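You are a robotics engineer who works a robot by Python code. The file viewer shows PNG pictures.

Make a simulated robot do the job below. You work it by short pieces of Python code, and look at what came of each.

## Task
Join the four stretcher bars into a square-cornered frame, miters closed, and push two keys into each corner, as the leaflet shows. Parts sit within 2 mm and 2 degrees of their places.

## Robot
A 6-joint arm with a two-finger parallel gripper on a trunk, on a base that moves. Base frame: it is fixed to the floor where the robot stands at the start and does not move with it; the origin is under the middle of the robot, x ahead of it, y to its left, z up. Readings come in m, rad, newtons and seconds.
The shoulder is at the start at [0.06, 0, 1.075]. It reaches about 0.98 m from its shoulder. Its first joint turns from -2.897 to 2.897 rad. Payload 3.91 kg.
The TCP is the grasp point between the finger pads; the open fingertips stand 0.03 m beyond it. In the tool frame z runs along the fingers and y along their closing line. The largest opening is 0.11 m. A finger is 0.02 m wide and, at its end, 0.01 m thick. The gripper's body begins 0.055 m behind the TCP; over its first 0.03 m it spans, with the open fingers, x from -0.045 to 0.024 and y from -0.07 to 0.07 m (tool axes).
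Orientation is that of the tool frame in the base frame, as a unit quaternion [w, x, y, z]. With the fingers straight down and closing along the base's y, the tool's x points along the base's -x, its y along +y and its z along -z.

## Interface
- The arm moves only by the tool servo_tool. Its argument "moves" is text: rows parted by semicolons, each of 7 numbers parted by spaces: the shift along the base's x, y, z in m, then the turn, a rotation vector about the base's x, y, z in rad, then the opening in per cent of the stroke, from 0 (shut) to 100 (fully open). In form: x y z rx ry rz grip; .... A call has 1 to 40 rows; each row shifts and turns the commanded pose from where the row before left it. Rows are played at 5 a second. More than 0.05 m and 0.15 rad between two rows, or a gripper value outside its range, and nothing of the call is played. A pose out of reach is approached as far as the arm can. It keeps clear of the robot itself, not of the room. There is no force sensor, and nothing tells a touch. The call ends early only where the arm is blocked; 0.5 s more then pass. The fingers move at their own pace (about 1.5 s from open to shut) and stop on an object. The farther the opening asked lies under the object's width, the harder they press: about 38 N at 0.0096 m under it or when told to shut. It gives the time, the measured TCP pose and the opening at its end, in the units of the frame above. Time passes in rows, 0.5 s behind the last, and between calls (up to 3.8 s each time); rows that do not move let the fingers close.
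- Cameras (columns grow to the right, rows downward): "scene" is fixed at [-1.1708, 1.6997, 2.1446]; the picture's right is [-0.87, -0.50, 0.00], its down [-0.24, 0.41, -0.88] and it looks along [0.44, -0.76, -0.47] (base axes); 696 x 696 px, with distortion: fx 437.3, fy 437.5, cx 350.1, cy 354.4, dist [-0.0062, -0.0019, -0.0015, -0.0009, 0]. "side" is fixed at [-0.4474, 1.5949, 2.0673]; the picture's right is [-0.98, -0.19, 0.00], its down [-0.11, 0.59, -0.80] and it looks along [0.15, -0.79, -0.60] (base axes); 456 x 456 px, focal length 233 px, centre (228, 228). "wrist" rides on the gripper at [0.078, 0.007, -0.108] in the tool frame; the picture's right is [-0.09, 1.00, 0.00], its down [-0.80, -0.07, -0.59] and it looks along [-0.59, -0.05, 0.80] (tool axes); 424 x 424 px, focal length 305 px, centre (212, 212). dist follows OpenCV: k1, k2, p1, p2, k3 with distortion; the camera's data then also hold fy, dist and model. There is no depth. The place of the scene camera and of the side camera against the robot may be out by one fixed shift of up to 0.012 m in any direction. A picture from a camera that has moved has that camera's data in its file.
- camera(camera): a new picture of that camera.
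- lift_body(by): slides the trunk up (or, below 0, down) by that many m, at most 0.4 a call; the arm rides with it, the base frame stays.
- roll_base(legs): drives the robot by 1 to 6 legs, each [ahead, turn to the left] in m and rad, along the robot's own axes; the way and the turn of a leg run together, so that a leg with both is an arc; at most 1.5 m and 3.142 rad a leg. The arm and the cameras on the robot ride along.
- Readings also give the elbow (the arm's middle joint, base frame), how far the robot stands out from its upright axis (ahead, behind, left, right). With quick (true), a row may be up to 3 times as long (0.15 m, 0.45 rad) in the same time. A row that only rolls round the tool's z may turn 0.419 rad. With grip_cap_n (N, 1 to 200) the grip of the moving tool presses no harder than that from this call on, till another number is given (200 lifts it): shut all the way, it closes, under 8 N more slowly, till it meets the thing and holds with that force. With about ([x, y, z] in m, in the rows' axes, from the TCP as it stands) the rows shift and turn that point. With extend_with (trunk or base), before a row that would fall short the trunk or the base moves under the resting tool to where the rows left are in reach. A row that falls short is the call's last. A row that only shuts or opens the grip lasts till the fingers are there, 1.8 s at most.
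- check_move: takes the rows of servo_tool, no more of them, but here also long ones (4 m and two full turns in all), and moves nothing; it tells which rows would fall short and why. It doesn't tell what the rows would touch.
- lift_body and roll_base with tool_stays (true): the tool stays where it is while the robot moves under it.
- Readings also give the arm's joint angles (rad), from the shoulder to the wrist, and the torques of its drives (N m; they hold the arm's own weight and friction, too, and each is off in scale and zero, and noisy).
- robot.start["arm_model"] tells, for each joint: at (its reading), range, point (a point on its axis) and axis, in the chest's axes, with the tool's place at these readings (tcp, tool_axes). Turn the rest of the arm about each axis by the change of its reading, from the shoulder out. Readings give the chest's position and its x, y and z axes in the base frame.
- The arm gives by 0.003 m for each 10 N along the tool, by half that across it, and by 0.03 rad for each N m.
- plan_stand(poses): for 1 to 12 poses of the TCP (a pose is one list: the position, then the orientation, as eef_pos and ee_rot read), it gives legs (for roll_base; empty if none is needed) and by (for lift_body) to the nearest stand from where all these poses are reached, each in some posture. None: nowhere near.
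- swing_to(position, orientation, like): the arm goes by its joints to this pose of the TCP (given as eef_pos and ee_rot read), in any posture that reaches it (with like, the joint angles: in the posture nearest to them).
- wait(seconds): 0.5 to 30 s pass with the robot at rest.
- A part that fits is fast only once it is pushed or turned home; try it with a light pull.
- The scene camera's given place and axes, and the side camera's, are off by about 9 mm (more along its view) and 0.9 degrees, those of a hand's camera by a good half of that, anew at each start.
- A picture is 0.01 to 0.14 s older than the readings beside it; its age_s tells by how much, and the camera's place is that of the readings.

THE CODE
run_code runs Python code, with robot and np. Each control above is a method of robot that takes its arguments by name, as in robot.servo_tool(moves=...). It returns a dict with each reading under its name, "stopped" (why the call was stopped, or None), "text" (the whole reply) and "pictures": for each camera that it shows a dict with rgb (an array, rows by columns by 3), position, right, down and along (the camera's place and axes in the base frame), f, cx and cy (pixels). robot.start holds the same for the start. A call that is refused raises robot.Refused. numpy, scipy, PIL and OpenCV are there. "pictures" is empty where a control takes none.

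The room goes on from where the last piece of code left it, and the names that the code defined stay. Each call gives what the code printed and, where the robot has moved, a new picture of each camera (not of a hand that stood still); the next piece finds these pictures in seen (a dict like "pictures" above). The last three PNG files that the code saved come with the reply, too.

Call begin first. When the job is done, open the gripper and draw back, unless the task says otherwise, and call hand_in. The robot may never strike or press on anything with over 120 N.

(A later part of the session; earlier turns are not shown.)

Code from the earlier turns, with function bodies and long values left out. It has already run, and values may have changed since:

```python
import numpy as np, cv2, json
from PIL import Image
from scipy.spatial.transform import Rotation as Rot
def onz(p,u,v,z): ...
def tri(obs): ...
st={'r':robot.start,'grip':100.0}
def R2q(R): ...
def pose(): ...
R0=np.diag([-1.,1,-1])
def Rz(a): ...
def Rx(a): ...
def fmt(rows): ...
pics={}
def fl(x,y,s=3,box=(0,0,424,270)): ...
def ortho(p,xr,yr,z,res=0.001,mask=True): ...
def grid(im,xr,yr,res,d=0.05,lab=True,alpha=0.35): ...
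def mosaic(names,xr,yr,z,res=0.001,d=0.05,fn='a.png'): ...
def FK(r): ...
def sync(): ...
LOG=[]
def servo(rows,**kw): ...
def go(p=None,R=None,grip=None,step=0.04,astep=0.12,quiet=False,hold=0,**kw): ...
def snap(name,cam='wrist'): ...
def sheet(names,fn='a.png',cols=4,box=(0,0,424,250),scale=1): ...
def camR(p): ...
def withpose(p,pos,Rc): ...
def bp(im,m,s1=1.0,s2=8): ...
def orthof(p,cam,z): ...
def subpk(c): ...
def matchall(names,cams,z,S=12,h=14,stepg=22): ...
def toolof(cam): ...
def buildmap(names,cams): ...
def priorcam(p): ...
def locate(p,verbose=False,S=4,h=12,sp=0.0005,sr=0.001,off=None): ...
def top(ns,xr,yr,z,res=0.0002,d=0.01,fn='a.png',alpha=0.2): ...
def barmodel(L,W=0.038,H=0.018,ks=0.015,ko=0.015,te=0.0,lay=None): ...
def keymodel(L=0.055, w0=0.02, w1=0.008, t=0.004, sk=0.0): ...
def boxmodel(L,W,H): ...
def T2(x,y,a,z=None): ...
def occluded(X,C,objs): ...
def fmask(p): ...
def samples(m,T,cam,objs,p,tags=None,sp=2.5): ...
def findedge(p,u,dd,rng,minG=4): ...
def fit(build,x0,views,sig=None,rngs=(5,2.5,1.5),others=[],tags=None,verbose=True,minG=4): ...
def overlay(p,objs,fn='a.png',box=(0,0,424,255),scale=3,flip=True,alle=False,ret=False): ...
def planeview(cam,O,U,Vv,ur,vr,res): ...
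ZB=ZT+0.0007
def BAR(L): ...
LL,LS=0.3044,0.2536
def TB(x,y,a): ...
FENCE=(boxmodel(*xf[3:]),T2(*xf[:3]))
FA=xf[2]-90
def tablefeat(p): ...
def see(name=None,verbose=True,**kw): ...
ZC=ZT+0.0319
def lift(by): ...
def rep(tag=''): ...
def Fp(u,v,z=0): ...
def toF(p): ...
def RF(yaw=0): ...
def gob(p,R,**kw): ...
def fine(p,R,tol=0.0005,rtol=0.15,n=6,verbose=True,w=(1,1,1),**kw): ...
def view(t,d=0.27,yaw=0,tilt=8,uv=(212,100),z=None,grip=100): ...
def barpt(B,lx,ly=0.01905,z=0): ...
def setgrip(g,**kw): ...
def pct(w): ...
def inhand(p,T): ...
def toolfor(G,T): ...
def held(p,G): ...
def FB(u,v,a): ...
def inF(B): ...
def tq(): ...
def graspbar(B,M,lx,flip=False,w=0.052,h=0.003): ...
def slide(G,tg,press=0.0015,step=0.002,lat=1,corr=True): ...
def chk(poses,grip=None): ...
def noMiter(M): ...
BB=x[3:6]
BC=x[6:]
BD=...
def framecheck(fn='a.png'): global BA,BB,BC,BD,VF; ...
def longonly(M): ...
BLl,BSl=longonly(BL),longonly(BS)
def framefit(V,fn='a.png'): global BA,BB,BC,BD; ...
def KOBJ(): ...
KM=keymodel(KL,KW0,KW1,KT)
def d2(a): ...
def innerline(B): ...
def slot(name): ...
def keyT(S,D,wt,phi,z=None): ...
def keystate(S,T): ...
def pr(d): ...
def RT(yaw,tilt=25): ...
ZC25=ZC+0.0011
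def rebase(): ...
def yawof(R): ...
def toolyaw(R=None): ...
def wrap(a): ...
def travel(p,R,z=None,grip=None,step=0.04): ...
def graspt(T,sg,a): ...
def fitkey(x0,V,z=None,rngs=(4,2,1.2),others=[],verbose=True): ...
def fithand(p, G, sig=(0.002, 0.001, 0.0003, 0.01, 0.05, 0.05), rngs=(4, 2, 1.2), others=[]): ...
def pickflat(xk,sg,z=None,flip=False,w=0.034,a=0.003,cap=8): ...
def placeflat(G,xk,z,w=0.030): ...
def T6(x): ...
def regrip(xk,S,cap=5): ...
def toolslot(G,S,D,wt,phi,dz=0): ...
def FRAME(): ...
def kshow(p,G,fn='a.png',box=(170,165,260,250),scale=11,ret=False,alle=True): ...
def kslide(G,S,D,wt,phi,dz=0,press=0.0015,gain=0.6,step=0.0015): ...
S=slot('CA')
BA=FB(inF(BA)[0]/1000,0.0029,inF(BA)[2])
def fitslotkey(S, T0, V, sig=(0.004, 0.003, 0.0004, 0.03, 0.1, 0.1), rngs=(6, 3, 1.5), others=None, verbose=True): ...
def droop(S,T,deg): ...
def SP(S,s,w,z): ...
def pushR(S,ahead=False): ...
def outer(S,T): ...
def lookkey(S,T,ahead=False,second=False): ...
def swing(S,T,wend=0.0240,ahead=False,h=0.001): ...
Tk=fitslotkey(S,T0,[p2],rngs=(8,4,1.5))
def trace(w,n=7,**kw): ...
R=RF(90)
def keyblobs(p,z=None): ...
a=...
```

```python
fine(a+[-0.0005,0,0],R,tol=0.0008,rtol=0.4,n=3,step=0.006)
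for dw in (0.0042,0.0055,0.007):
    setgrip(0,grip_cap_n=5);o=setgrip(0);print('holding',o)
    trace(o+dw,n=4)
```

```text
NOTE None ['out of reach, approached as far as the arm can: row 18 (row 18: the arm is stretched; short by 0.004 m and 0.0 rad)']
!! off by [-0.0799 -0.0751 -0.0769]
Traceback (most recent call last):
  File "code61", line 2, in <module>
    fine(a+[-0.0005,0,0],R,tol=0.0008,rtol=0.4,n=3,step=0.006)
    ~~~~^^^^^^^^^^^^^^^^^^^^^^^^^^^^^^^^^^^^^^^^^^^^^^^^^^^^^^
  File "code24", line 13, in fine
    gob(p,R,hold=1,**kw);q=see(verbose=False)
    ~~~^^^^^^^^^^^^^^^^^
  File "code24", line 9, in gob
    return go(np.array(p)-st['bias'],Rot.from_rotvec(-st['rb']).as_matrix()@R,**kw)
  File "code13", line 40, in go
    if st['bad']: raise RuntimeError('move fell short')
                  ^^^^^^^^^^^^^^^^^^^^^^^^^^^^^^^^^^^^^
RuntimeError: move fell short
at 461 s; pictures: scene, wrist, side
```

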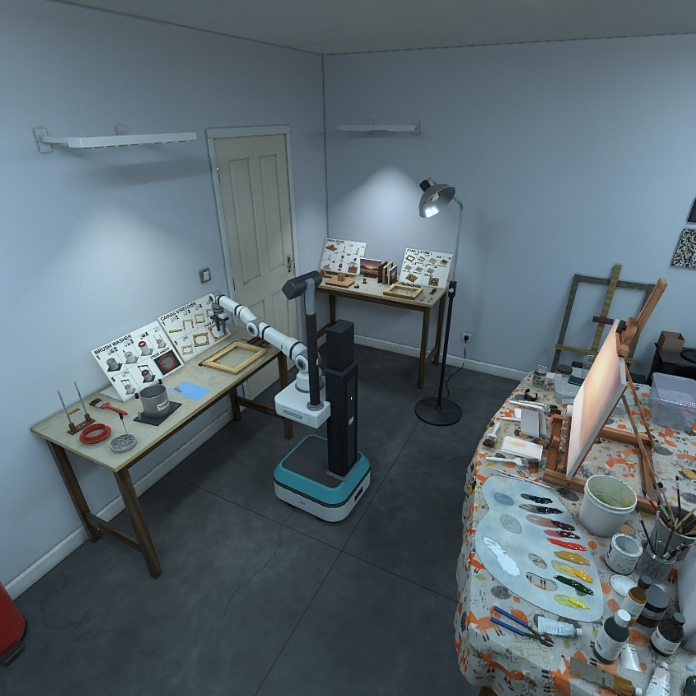

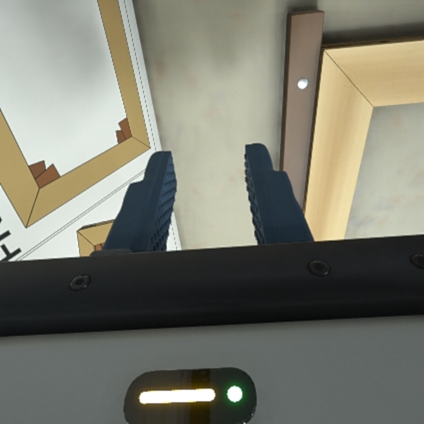

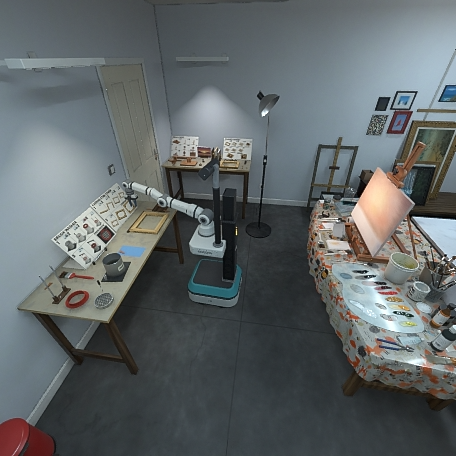

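```python
print(pose()[0])
st['bias']=np.zeros(3);st['rb']=np.zeros(3)
BOX=[np.array([0.38,-0.45,0.84]),np.array([0.84,0.50,1.25])]
_go=go
def go(p=None,R=None,**kw):
    if p is not None:
        p=np.array(p,float);assert p.shape==(3,) and (p>BOX[0]).all() and (p<BOX[1]).all(),('target out of bounds',p)
    return _go(p,R,**kw)
pl=see(verbose=False);print('leaflet corner now',tri([(pl['cam'],32,226),(pics['l2']['cam'] if 'cam' in pics['l2'] else priorcam(pics['l2']),*fl(776,464))]))
def fencetest():
    a=Fp(0.0095,-0.172,ZC+0.004);R=RF(90)
    gob(a+[0,0,0.07],R,step=0.02)
    fine(a+[0,0,0.025],R,tol=0.0008,rtol=0.4,n=3)
    fine(a,R,tol=0.0008,rtol=0.4,n=3,step=0.006)
    for dw in (0.0042,0.0055,0.007):
        setgrip(0,grip_cap_n=5);o=setgrip(0);print('holding',o)
        trace(o+dw,n=4)
fencetest()
```

```text
[ 0.8019 -0.1028  0.9411]
leaflet corner now (array([ 0.8972, -0.0776,  0.9235]), [0.0014261317727501637, 0.0014261317727501165])
NOTE None ['out of reach, approached as far as the arm can: row 1 (row 1: joint 3 at its end (1 is at the shoulder); short by 0.014 m and 0.0 rad)']
!! off by [0.0578 0.0544 0.016 ]
Traceback (most recent call last):
  File "code62", line 13, in fencetest
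    gob(a+[0,0,0.07],R,step=0.02)
    ~~~^^^^^^^^^^^^^^^^^^^^^^^^^^
  File "code24", line 9, in gob
    return go(np.array(p)-st['bias'],Rot.from_rotvec(-st['rb']).as_matrix()@R,**kw)
  File "code62", line 9, in go
    return _go(p,R,**kw)
  File "code13", line 40, in go
    if st['bad']: raise RuntimeError('move fell short')
                  ^^^^^^^^^^^^^^^^^^^^^^^^^^^^^^^^^^^^^
RuntimeError: move fell short
at 461 s; pictures: scene, wrist, side
```

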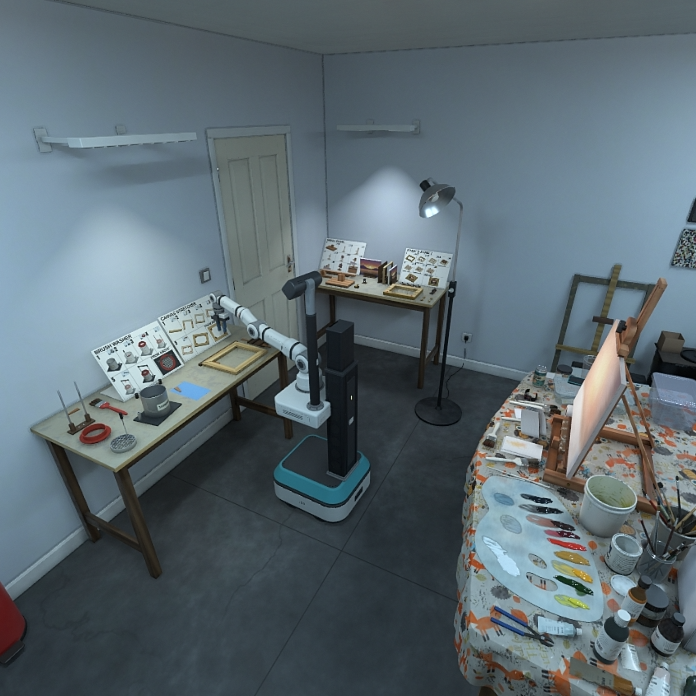

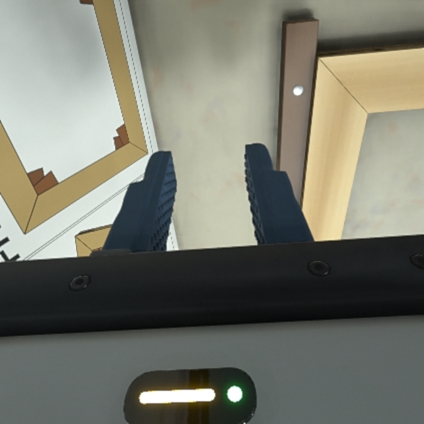

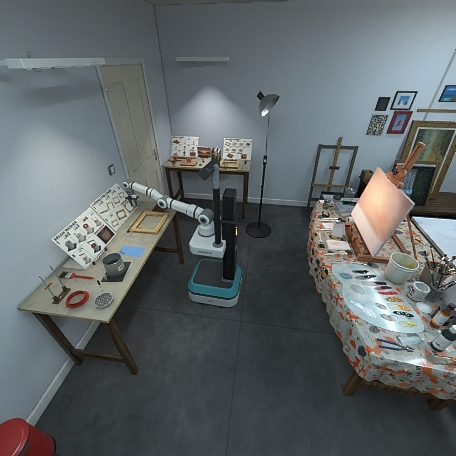

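```python
print(st['r']['joint angles'],pics['p276']['q'],st['r']['elbow'])
r=robot.lift_body(by=0.12);st['r']=r;sync();print(r['eef_pos'],r['joint angles'],r['chest position'])
try:
    r=robot.swing_to(position=[0.70,-0.12,1.06],orientation=R2q(RF(90)),like=pics['p276']['q']);st['r']=r;sync();print(r['text'])
except robot.Refused as e: print('refused',e)
```

```text
[0.145, 1.292, 0.0, 0.061, 0.0, 1.791, -1.765] [0.236, 0.915, 0.0, 0.988, 0.0, 1.241, -1.855] [0.4521, -0.0572, 1.0292]
[0.8014, -0.109, 1.0604] [0.145, 1.307, 0.0, 0.038, 0.0, 1.799, -1.763] [0.0005, 0.0003, 1.0791]
clock: 465.6
eef_pos: [0.6991, -0.1204, 1.0609]
ee_rot: [0.001, 0.724, -0.69, -0.001]
opening: 0.0342
joint angles: [0.187, 0.712, 0.0, 1.203, 0.0, 1.227, -1.805]
joint torques: [-0.02, -27.96, -0.51, -9.44, -0.08, 0.08, 0.01]
elbow: [0.3477, -0.0549, 1.3553]
trunk travel left (down, up): [-0.501, 0.109]
robot x, y, heading: [0.0041, -0.0009, 0.001]
stands out: [0.757, 0.26, 0.263, 0.263]
chest position: [0.0001, 0.0004, 1.0764]
chest axes: [[1.0, 0.0, -0.0001], [0.0, 1.0, 0.0], [0.0001, 0.0, 1.0]]
at 466 s; pictures: scene, wrist, side
```

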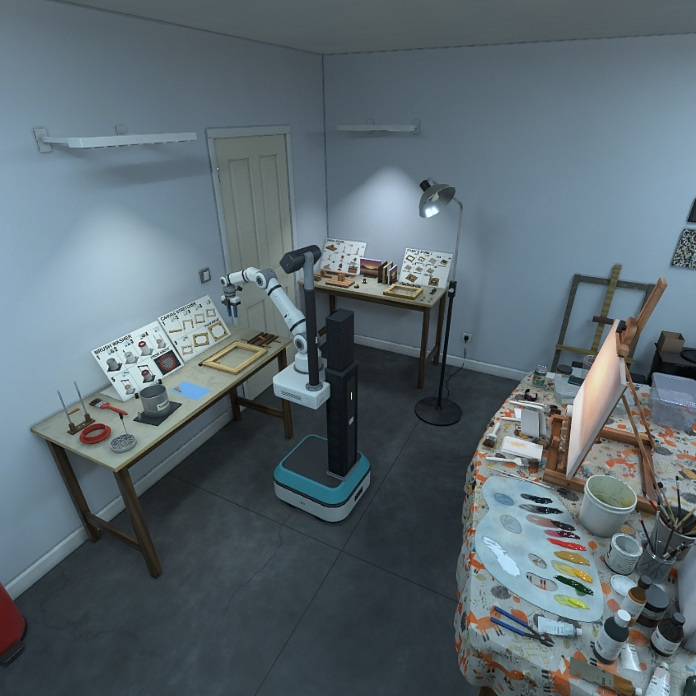

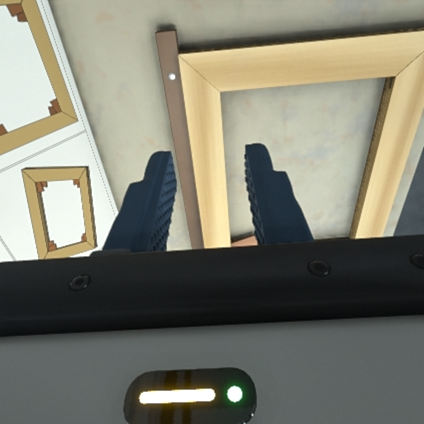

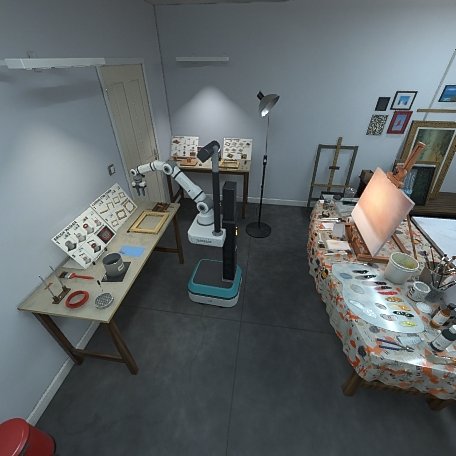

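```python
go([0.64,-0.10,1.08],RF(90),quiet=True)
r=robot.lift_body(by=-0.12);st['r']=r;sync();print(r['eef_pos'],r['joint angles'],r['chest position'])
E=[]
for t in ([0.62,-0.06,0.95],[0.60,-0.02,0.94],[0.63,0.0,0.95]):
    go(t,RF(90),quiet=True,hold=2);p=see();E.append(np.r_[p['t']-p['fk'][0],p['t']-p['tcp']])
print(np.array(E)*1000,st['r']['chest position'])
FKB=np.mean(E,0)[:3];FKB[[0,2]]=[0.0003,0.0001]
fencetest()
```

```text
[0.6446, -0.1018, 0.9591] [0.171, 0.543, 0.0, 1.447, 0.0, 1.152, -1.791] [0.0011, -0.0002, 0.9568]
loc n 72 tool [ 0.6185 -0.0586  0.9479] vs prior [ 0.06 -0.08  0.23] vs cmd [-1.52  1.41 -2.1 ] sd [0.13 0.13 0.19]
loc n 90 tool [ 0.5986 -0.0186  0.9387] vs prior [-0.5   0.5  -0.23] vs cmd [-1.35  1.38 -1.28] sd [0.12 0.11 0.15]
loc n 85 tool [0.6282 0.0023 0.9492] vs prior [-0.77 -0.56  0.34] vs cmd [-1.76  2.3  -0.84] sd [0.13 0.13 0.17]
[[-0.7993  0.9193 -0.5951 -0.2248 -0.2866  0.8961]
 [-0.7142  0.9971 -0.07    0.0497  0.5755 -0.1766]
 [-0.5696  0.2484  0.1804 -1.6578 -0.2017  0.3641]] [0.0007, -0.0003, 0.9568]
fine 3 err mm [ 0.05  0.26 -0.72] deg [ 0.01 -0.02  0.07] n 4 bias [-1.2  1.8 -1. ] open 0.0342
fine 3 err mm [ 0.69 -0.47 -0.7 ] deg [ 0.06 -0.01  0.03] n 3 bias [-1.7  0.9 -0.2] open 0.0342
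holding 0.0199
to 24.1: ['0.8s 24.0', '1.1s 24.0', '1.4s 24.0', '1.7s 24.0']
holding 0.0198
to 25.3: ['0.7s 25.1', '1.0s 25.1', '1.3s 25.1', '1.6s 25.1']
holding 0.0199
to 26.9: ['0.8s 27.2', '1.1s 27.2', '1.4s 27.2', '1.7s 27.2']
at 488 s; pictures: scene, wrist, side
```

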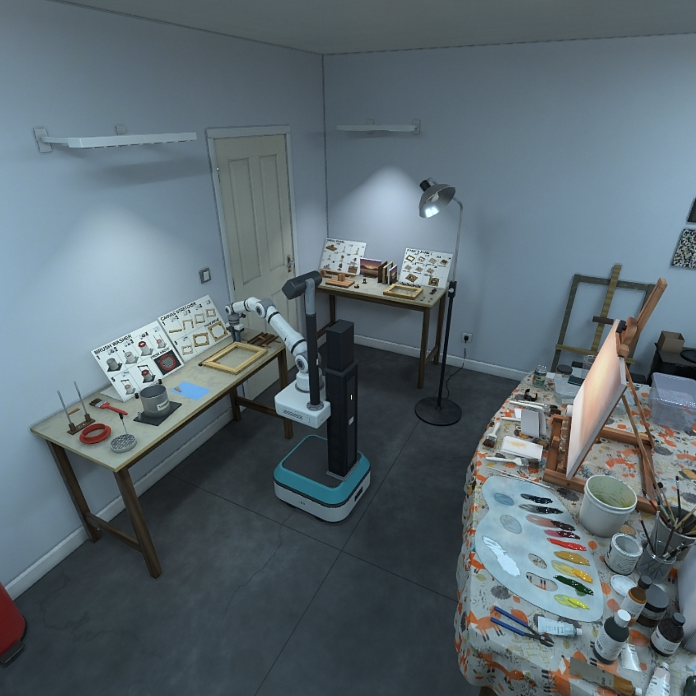

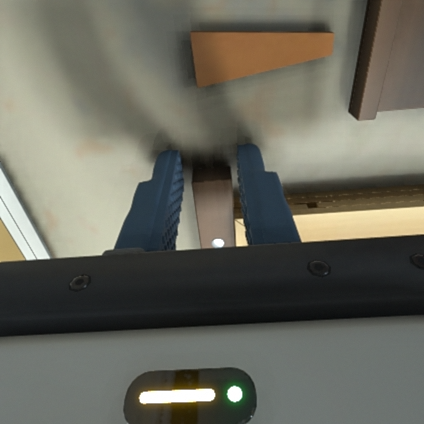

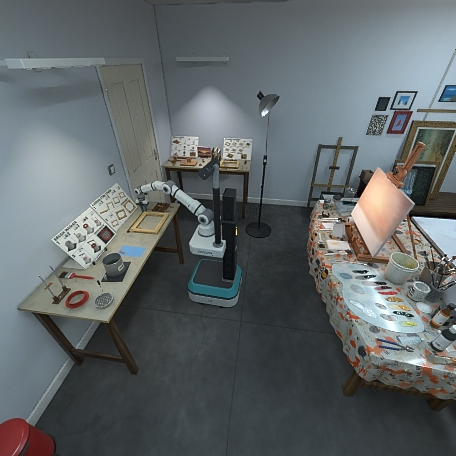

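```python
def timed(w):
    t0=st['r']['clock'];o=setgrip(pct(w));print('grip-only row to %.1f: %.1f s -> %.1f'%(w*1000,st['r']['clock']-t0,o*1000))
def test2():
    for k in range(2):
        setgrip(0,grip_cap_n=5);o=setgrip(0);timed(o+0.0042)
    setgrip(0,grip_cap_n=5);o=setgrip(0)
    for k in range(6): servo([[0,0,0.00002*(-1)**k,0,0,0,0]]*4)
    timed(o+0.0042)
    setgrip(pct(0.032));go(st['cp']+[0,0,0.05],quiet=True)
    R=RT(FA+14.5);a=np.array([0.60,0.03,ZC25])
    travel(a+[0,0,0.04],R,z=ZC+0.04,grip=pct(0.0203))
    fine(a+[0,0,0.003],R,tol=0.0007,rtol=0.3,n=4,step=0.008)
    timed(0.0245);timed(0.0203)
    gob(a-[0,0,0.002],R,hold=1);p=see(verbose=False);print('tips',(p['t'][2]-ZC25)*1000)
    trace(0.0245,n=5)
    gob(a+[0,0,0.003],R,hold=1);timed(0.0203)
    gob(a-[0,0,0.002],R,hold=1);timed(0.0245)
    gob(a+[0,0,0.04],R)
test2()
```

```text
grip-only row to 23.9: 1.6 s -> 22.9
grip-only row to 24.2: 0.8 s -> 23.9
grip-only row to 24.3: 1.1 s -> 30.5
fine 3 err mm [-0.08  0.05  0.29] deg [-0.15 -0.14 -0.11] n 61 bias [-2.8  0.4 -1.2] open 0.0211
grip-only row to 24.5: 0.6 s -> 24.1
grip-only row to 20.3: 0.9 s -> 20.0
tips 0.3106119503910598
to 24.5: ['0.6s 24.1', '0.9s 24.1', '1.2s 24.1', '1.5s 24.1', '1.8s 24.1']
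grip-only row to 20.3: 0.8 s -> 20.4
grip-only row to 24.5: 0.6 s -> 24.0
at 517 s; pictures: scene, wrist, side
```

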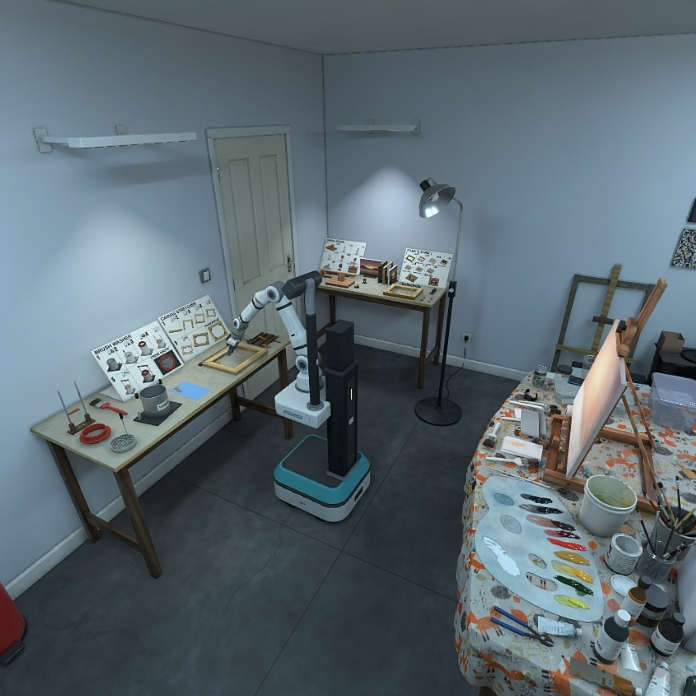

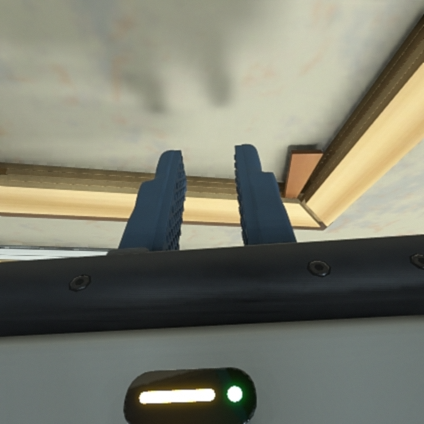

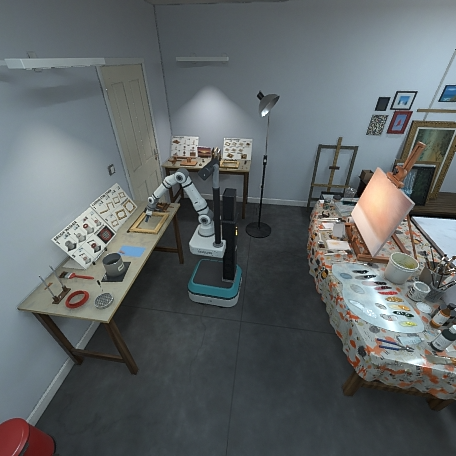

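```python
def test3():
    a=Fp(0.0095,-0.172,ZC+0.004);R=RF(90)
    travel(a+[0,0,0.05],R,z=ZC+0.05,grip=pct(0.034))
    fine(a+[0,0,0.025],R,tol=0.0008,rtol=0.4,n=2)
    fine(a,R,tol=0.0008,rtol=0.4,n=3,step=0.006)
    for mode in ('shift','pure'):
        for dw in (0.0042,0.0052,0.0062):
            out=[]
            for k in range(4):
                setgrip(0,grip_cap_n=5);o=setgrip(0);setgrip(0);t0=st['r']['clock']
                r=servo([[0,0,0.00002*(-1)**k*(mode=='shift'),0,0,0,pct(o+dw)]]);t1=r['clock'];o1=r['opening']
                r=servo([[0,0,0,0,0,0,pct(o+dw)]])
                out.append('%.1fs %.1f/%.1f'%(t1-t0,(o1-o)*1000,(r['opening']-o)*1000))
            print(mode,dw,out)
test3()
```

```text
fine 1 err mm [-0.47  0.27 -0.11] deg [-0.06 -0.21 -0.18] n 5 bias [-2.8  0.4 -1.2] open 0.0343
fine 3 err mm [-0.49 -0.09  1.67] deg [-0.14 -0.04  0.34] n 0 bias [-0.9  0.2 -0.9] open 0.0343
shift 0.0042 ['0.6s 5.1/5.1', '0.6s 3.9/3.9', '1.0s 4.0/4.0', '1.5s 4.6/4.6']
shift 0.0052 ['0.8s 4.8/4.8', '0.6s 4.9/4.9', '0.6s 5.0/5.0', '1.1s 4.4/4.4']
shift 0.0062 ['0.8s 6.3/6.3', '0.6s 5.9/5.9', '0.8s 5.9/5.9', '0.6s 6.0/6.0']
pure 0.0042 ['0.7s 4.7/4.7', '1.5s 3.8/3.8', '0.6s 4.1/4.1', '1.3s 4.2/4.2']
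pure 0.0052 ['0.8s 5.0/5.0', '0.8s 5.1/5.1', '0.6s 5.2/5.2', '0.6s 5.0/5.0']
pure 0.0062 ['0.6s 5.7/5.7', '0.8s 6.4/6.4', '1.1s 6.0/6.0', '0.6s 6.0/6.0']
at 599 s; pictures: scene, wrist, side
```

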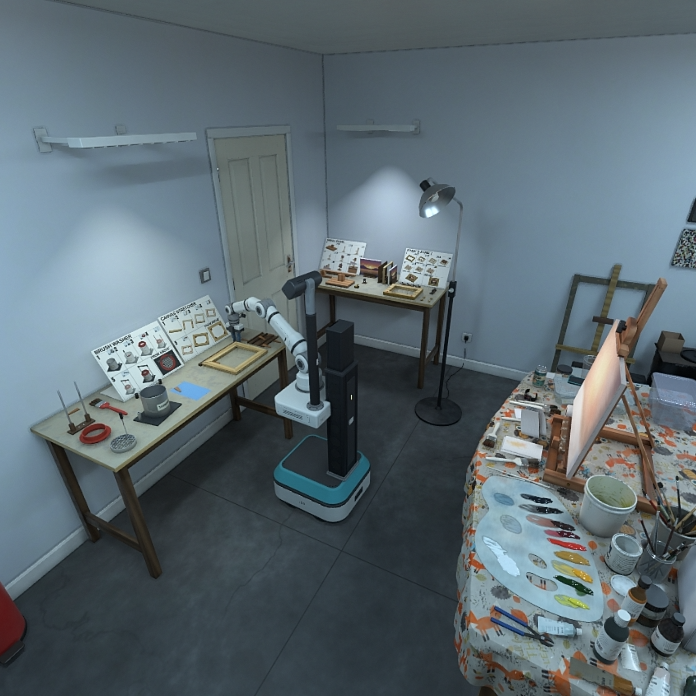

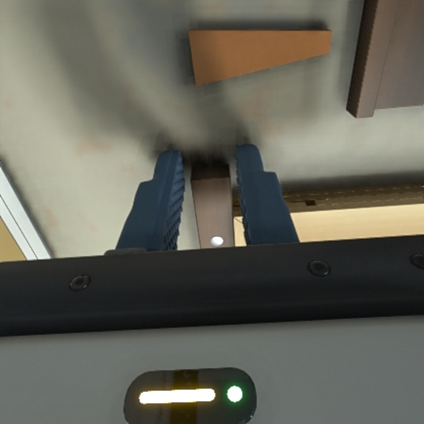

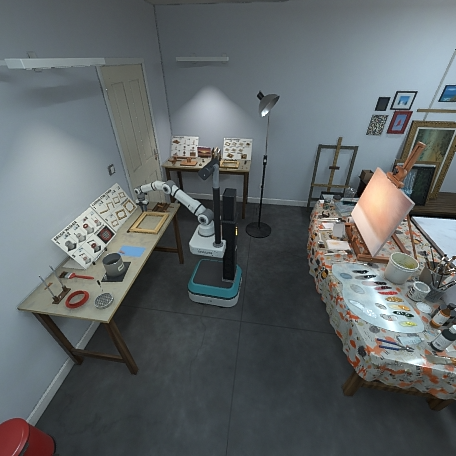

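```python
setgrip(pct(0.032));go(st['cp']+[0,0,0.06],quiet=True);rebase()
go([0.62,-0.12,0.95],RF(30),grip=100,quiet=True)
BC=BC+[0,0.003,0]
def framecheck(fn='a.png',big=False):
    global VF
    VF=[view((0.50,-0.12),0.23,tilt=14,yaw=0),view((0.50,0.13),0.23,tilt=14,yaw=0),view((0.68,0.125),0.23,tilt=12),view((0.69,-0.115),0.23,tilt=12)]
    if big:
        global BA,BB,BC,BD
        x=fit(lambda x:[(BLl,TB(*x[:3])),(BSl,TB(*x[3:6])),(BSl,TB(*x[6:9])),(BLl,TB(*x[9:]))],np.r_[BA,BB,BC,BD],VF,sig=[0.003,0.0001,1,0.0001,0.003,1,0.0001,0.003,1,0.003,0.0001,1],others=[FENCE]+KOBJ(),rngs=(10,6),verbose=False)
        BA,BB,BC,BD=x[:3],x[3:6],x[6:9],x[9:]
    framefit(VF,fn)
S0=S
framecheck(big=True)
Vk=view(Fp(-0.06,0.10),0.20,yaw=FA+75,tilt=-25,z=ZB+0.008,uv=(212,80))
Tk=fitslotkey(S0,Tk,[Vk,VF[2]],sig=(0.004,0.003,0.002,0.1,0.1,0.1))
overlay(Vk,[(KM,Tk)],'b.png',box=(130,10,300,150),scale=7)
```

```text
A [-0.35  2.9  89.95] B [-127.26 -149.78   -0.11] C [-126.69  158.7   181.07] D [-253.96    2.94  -90.17] size 253.61 308.48
CA D 8.54 wt 1.13 sh 47.60 wh 2.66 phi 1.55 ztip 0.10 zhead -5.56 pitch 5.80 roll 0.67 | n 145 med 0.11 sd [0.08 0.12 0.22] [0.5  0.39 0.22]
at 613 s; pictures: scene, wrist, side, a.png, b.png
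```

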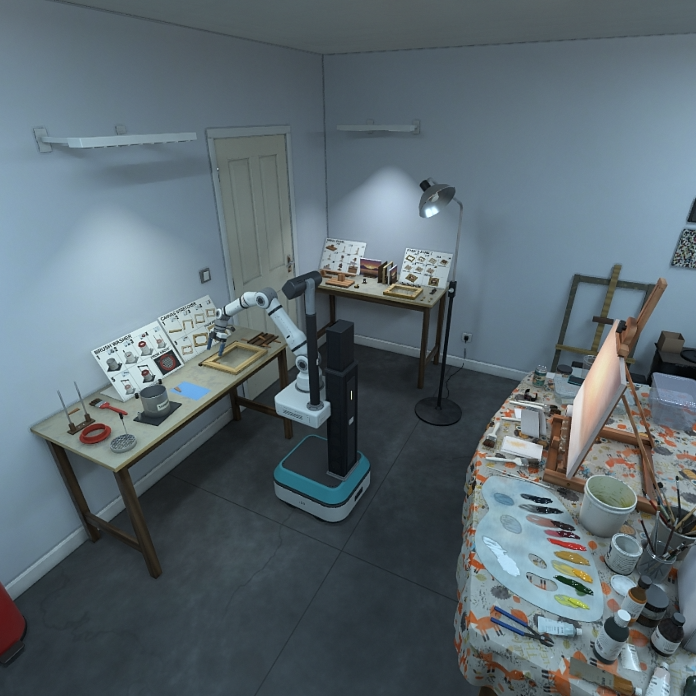

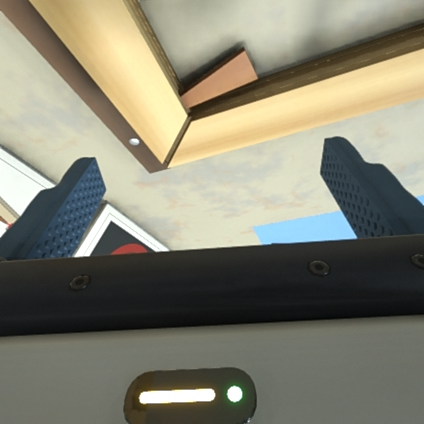

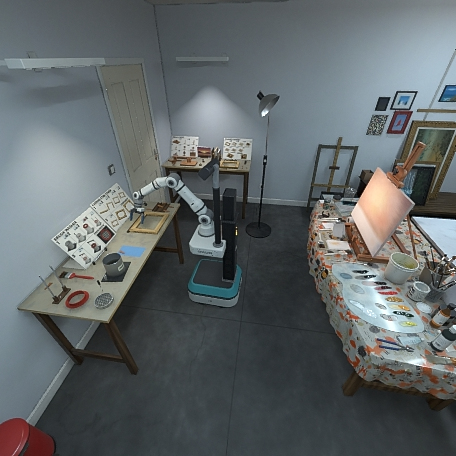

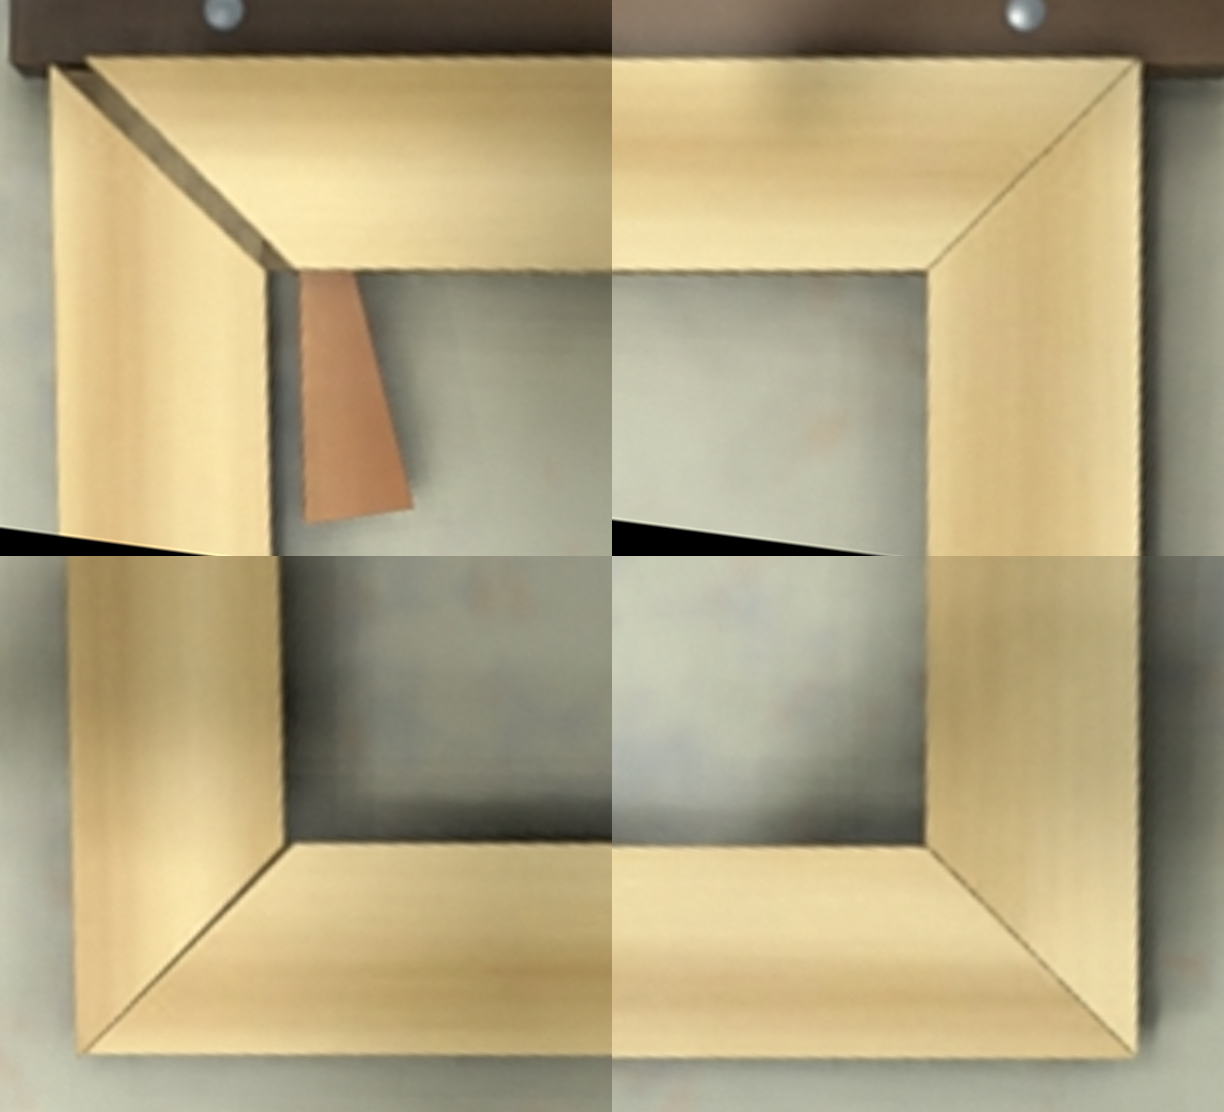

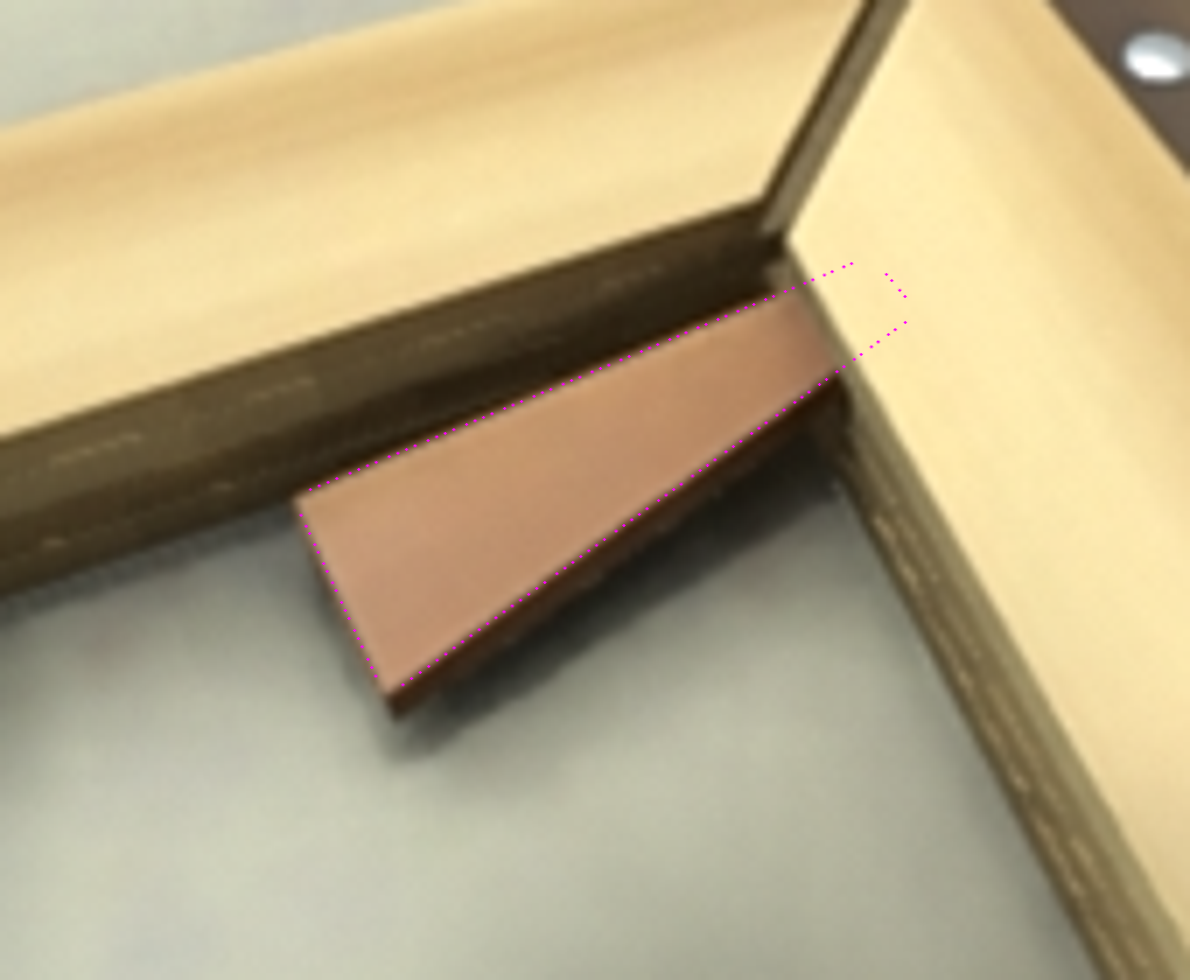

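```python
NOM=dict(A=FB(-0.0003,0.0029,90),B=FB(-0.1272,-0.1497,0),C=FB(-0.1272,0.1553,180),D=FB(-0.2541,0.0029,-90))
def getB(n): return globals()['B'+n]
def off(n,B,lx):
    "how far the outer edge at lx stands outside its place (mm)"
    N=NOM[n];return float((barpt(N,0,0)-barpt(B,lx,0))@d2(N[2]+90)*1000)
def nudge(n,lx,goal=0.0,yaw=None,h=0.005,up=True):
    N=NOM[n];M=BLl if n in 'AD' else BSl;B=getB(n);inw=d2(N[2]+90);Lh=(LL if n in 'AD' else LS)/2
    yaw=(dict(B=0,C=0,D=-90)[n]+FA) if yaw is None else yaw;R=Rz(yaw)@R0
    o=off(n,B,lx)/1000;P=lambda d,z:barpt(N,lx,-(d+0.00895),z=z)
    travel(P(o+0.005,ZC+0.03),R,z=ZC+0.035,grip=0)
    fine(P(o+0.005,ZC+0.026),R,tol=0.001,rtol=0.4,n=2,verbose=False)
    fine(P(o+0.003,ZC+h),R,tol=0.0008,rtol=0.4,n=3,step=0.006,verbose=False)
    d=max(o-0.002,goal/1000+0.0015) if o>0.003 else o+0.001
    sig=[0.003,0.0001,0.5] if n in 'AD' else [0.0001,0.003,0.5]
    for i in range(16):
        gob(P(d,ZC+h),R,hold=1,step=0.0015);p=see(verbose=False)
        dt=(barpt(N,lx,0)-p['t'])@inw-0.00895
        o=min(o,dt)
        if o*1000<goal+0.3: break
        d-=max(0.0004,min(0.0015,(dt-goal/1000)*0.5))
    gob(P(d+0.005,ZC+h),R,step=0.003)
    if up: gob(P(d+0.005,ZC+0.035),R)
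    p=see(verbose=False)
    B0=B+np.r_[inw[:2]*(off(n,B,lx)/1000-o),0]
    B=fit(lambda x:[(M,TB(*x))],B0,[p],sig=sig,rngs=(5,2,1.2),verbose=False,others=KOBJ());globals()['B'+n]=B
    print('nudge',n,'steps',i+1,'finger %.2f'%(o*1000),'out at lx %.2f, ends %.2f %.2f'%(off(n,B,lx),off(n,B,-Lh),off(n,B,Lh)))
nudge('C',-0.055,goal=0.2)
framecheck()
```

```text
Traceback (most recent call last):
  File "code68", line 28, in <module>
    nudge('C',-0.055,goal=0.2)
    ~~~~~^^^^^^^^^^^^^^^^^^^^^
  File "code68", line 13, in nudge
    fine(P(o+0.003,ZC+h),R,tol=0.0008,rtol=0.4,n=3,step=0.006,verbose=False)
    ~~~~^^^^^^^^^^^^^^^^^^^^^^^^^^^^^^^^^^^^^^^^^^^^^^^^^^^^^^^^^^^^^^^^^^^^
  File "code24", line 19, in fine
    assert np.abs(st['bias']).max()<0.008,st['bias']
           ^^^^^^^^^^^^^^^^^^^^^^^^^^^^^^
AssertionError: [-0.0001 -0.0032  0.0143]
at 619 s; pictures: scene, wrist, side
```

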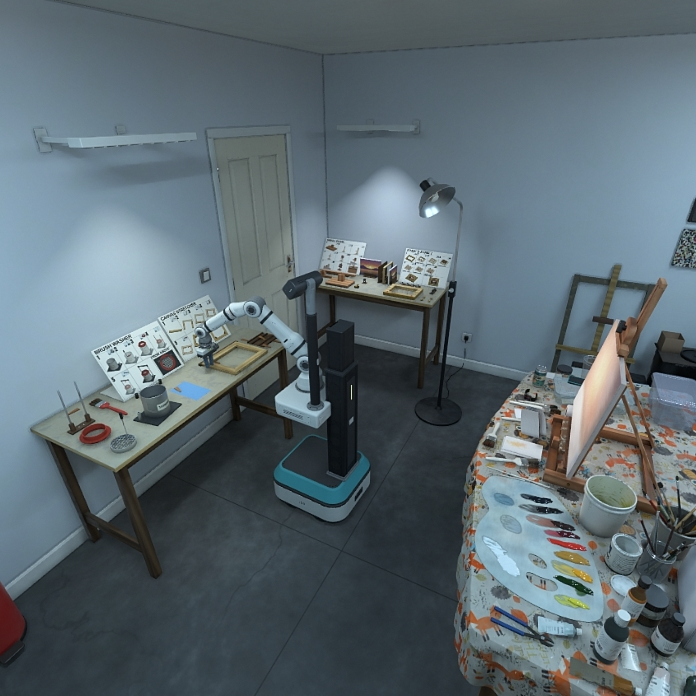

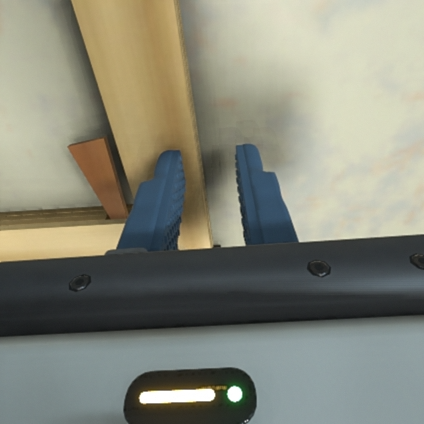

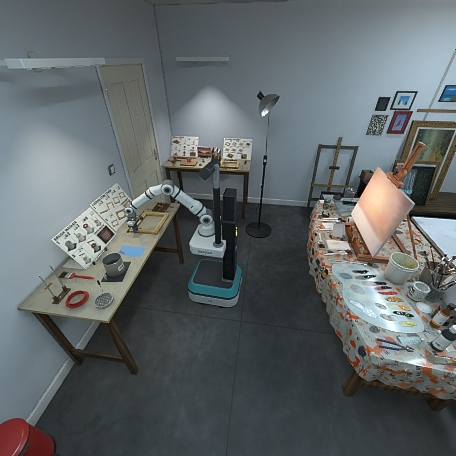

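```python
print(st['r']['opening'],tq())
st['bias']=np.array([-0.001,0.001,0]);st['rb']=np.zeros(3)
go(st['cp']+[0,0,0.035],step=0.007)
def gripto(w,cap=40):
    for i in range(5):
        o=setgrip(pct(w),grip_cap_n=cap)
        if abs(o-w)<0.0015: return o
    raise RuntimeError('gripper not at %.4f: %.4f'%(w,o))
def fine(p,R,tol=0.0005,rtol=0.15,n=6,verbose=True,w=(1,1,1),**kw):
    kw.setdefault('step',0.02)
    for i in range(n):
        gob(p,R,hold=1,**kw);q=see(verbose=False)
        e=q['t']-p;er=Rot.from_matrix(q['Rt']@R.T).as_rotvec()
        if np.abs(e).max()>0.005:
            go(st['cp']+[0,0,max(e[2],0)+0.01],quiet=True);raise RuntimeError('blocked? %s'%e)
        g=1.0 if i==0 else 0.6
        ok=np.abs(e*w).max()<tol and np.degrees(np.abs(er)).max()<rtol
        if ok: break
        st['bias']=st['bias']+g*e;st['rb']=st['rb']+g*er
    if verbose: print('fine',i+1,'err mm',(e*1000).round(2),'deg',np.degrees(er).round(2),'n',q['nm'],'open',st['r']['opening'])
    return q
_travel=travel
def travel(p,R,z=None,grip=None,step=0.04):
    _travel(p,R,z,grip,step)
    if grip is not None: gripto(grip/100*0.11)
gripto(0);p=see();st['bias']=p['t']-st['cp']
x=fit(lambda x:[(BSl,TB(*x))],BC,[p],sig=[0.0001,0.003,0.5],rngs=(5,2,1.2));print(inF(BC),inF(x));BC=x
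overlay(p,FRAME()+[(KM,Tk)])
```

```text
0.0256 [-2.82 -8.63 -0.15  0.92 -0.32  0.06]
at [0.6428 0.1746 0.8914] err mm [-0.3 -1.4  1.2] fk [-1.6 -1.9  0.6] rot [0.   0.   0.33] open 0.0003 t 622.6
loc n 53 tool [0.6432 0.1747 0.8909] vs prior [ 0.49 -0.19  0.01] vs cmd [ 0.07 -1.3   0.7 ] sd [0.08 0.09 0.12]
fit [  0.58934   0.15911 182.14966] n 63 med|e| 0.16 sd [0.0001  0.00013 0.13525]
[-126.69  158.7   181.07] [-126.75  157.42  179.39]
at 623 s; pictures: scene, wrist, side, a.png
```

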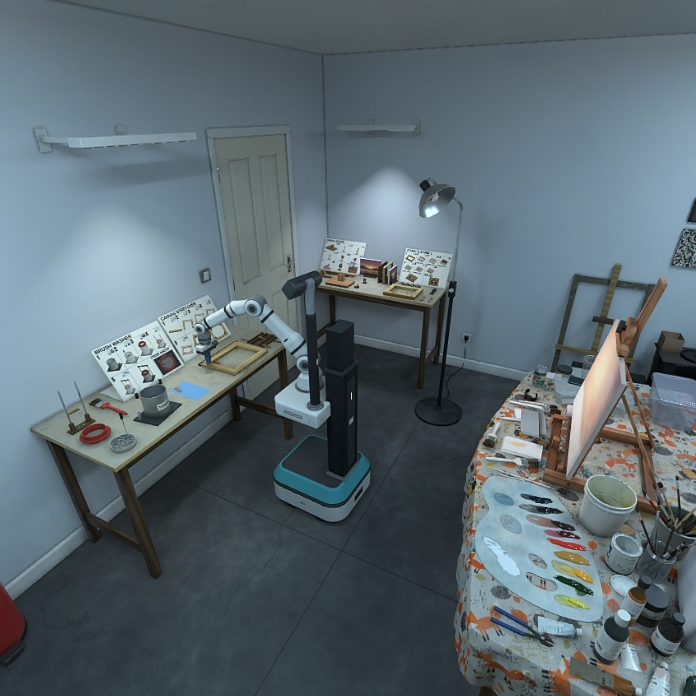

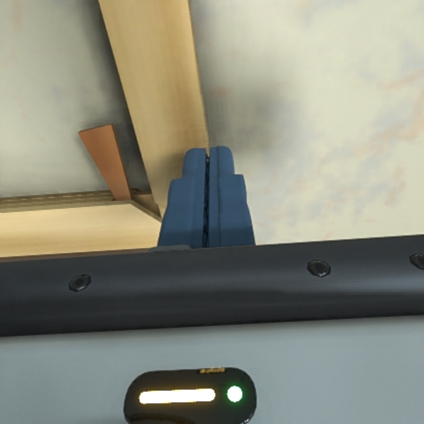

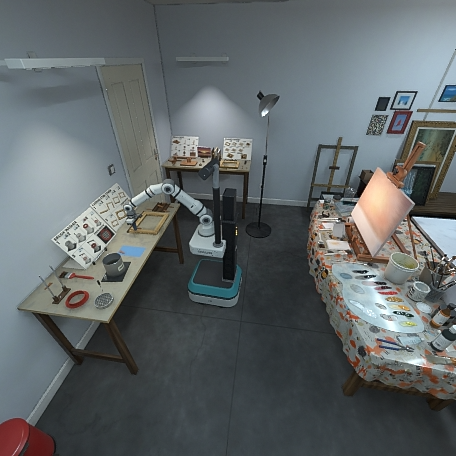

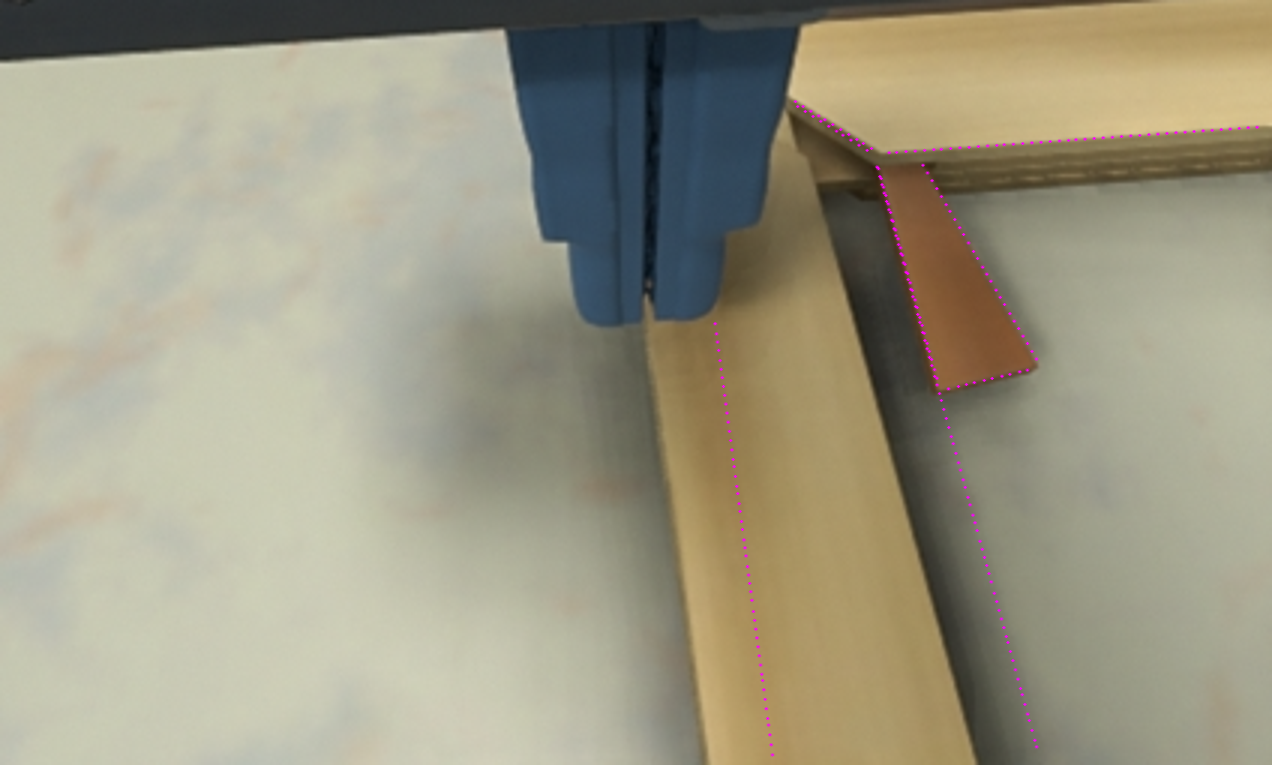

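```python
go(st['cp']+[0,0,0.03],quiet=True);gripto(0.11,200)
BC=FB(-0.1272,0.165,182.0)
def refit(n,V,rngs=(14,8,4,2,1.2)):
    M=BLl if n in 'AD' else BSl;sig=[0.01,0.0001,3] if n in 'AD' else [0.0001,0.01,3]
    B=fit(lambda x:[(M,TB(*x))],getB(n),V,sig=sig,rngs=rngs,verbose=False,others=KOBJ());globals()['B'+n]=B;print(n,inF(B),'med %.2f'%np.median(np.abs(fit.e)),len(fit.e))
V=[view((0.52,0.14),0.25,tilt=12),view((0.67,0.135),0.25,tilt=12)]
refit('C',V);refit('D',V,(4,2,1.2))
Image.fromarray(np.hstack([np.array(overlay(v,FRAME(),box=(100,0,340,240),scale=3,ret=True)) for v in V])).save('a.png')
```

```text
C [-127.09  167.22  182.03] med 0.14 265
D [-253.99    2.94  -90.19] med 0.07 152
at 628 s; pictures: scene, wrist, side, a.png
```

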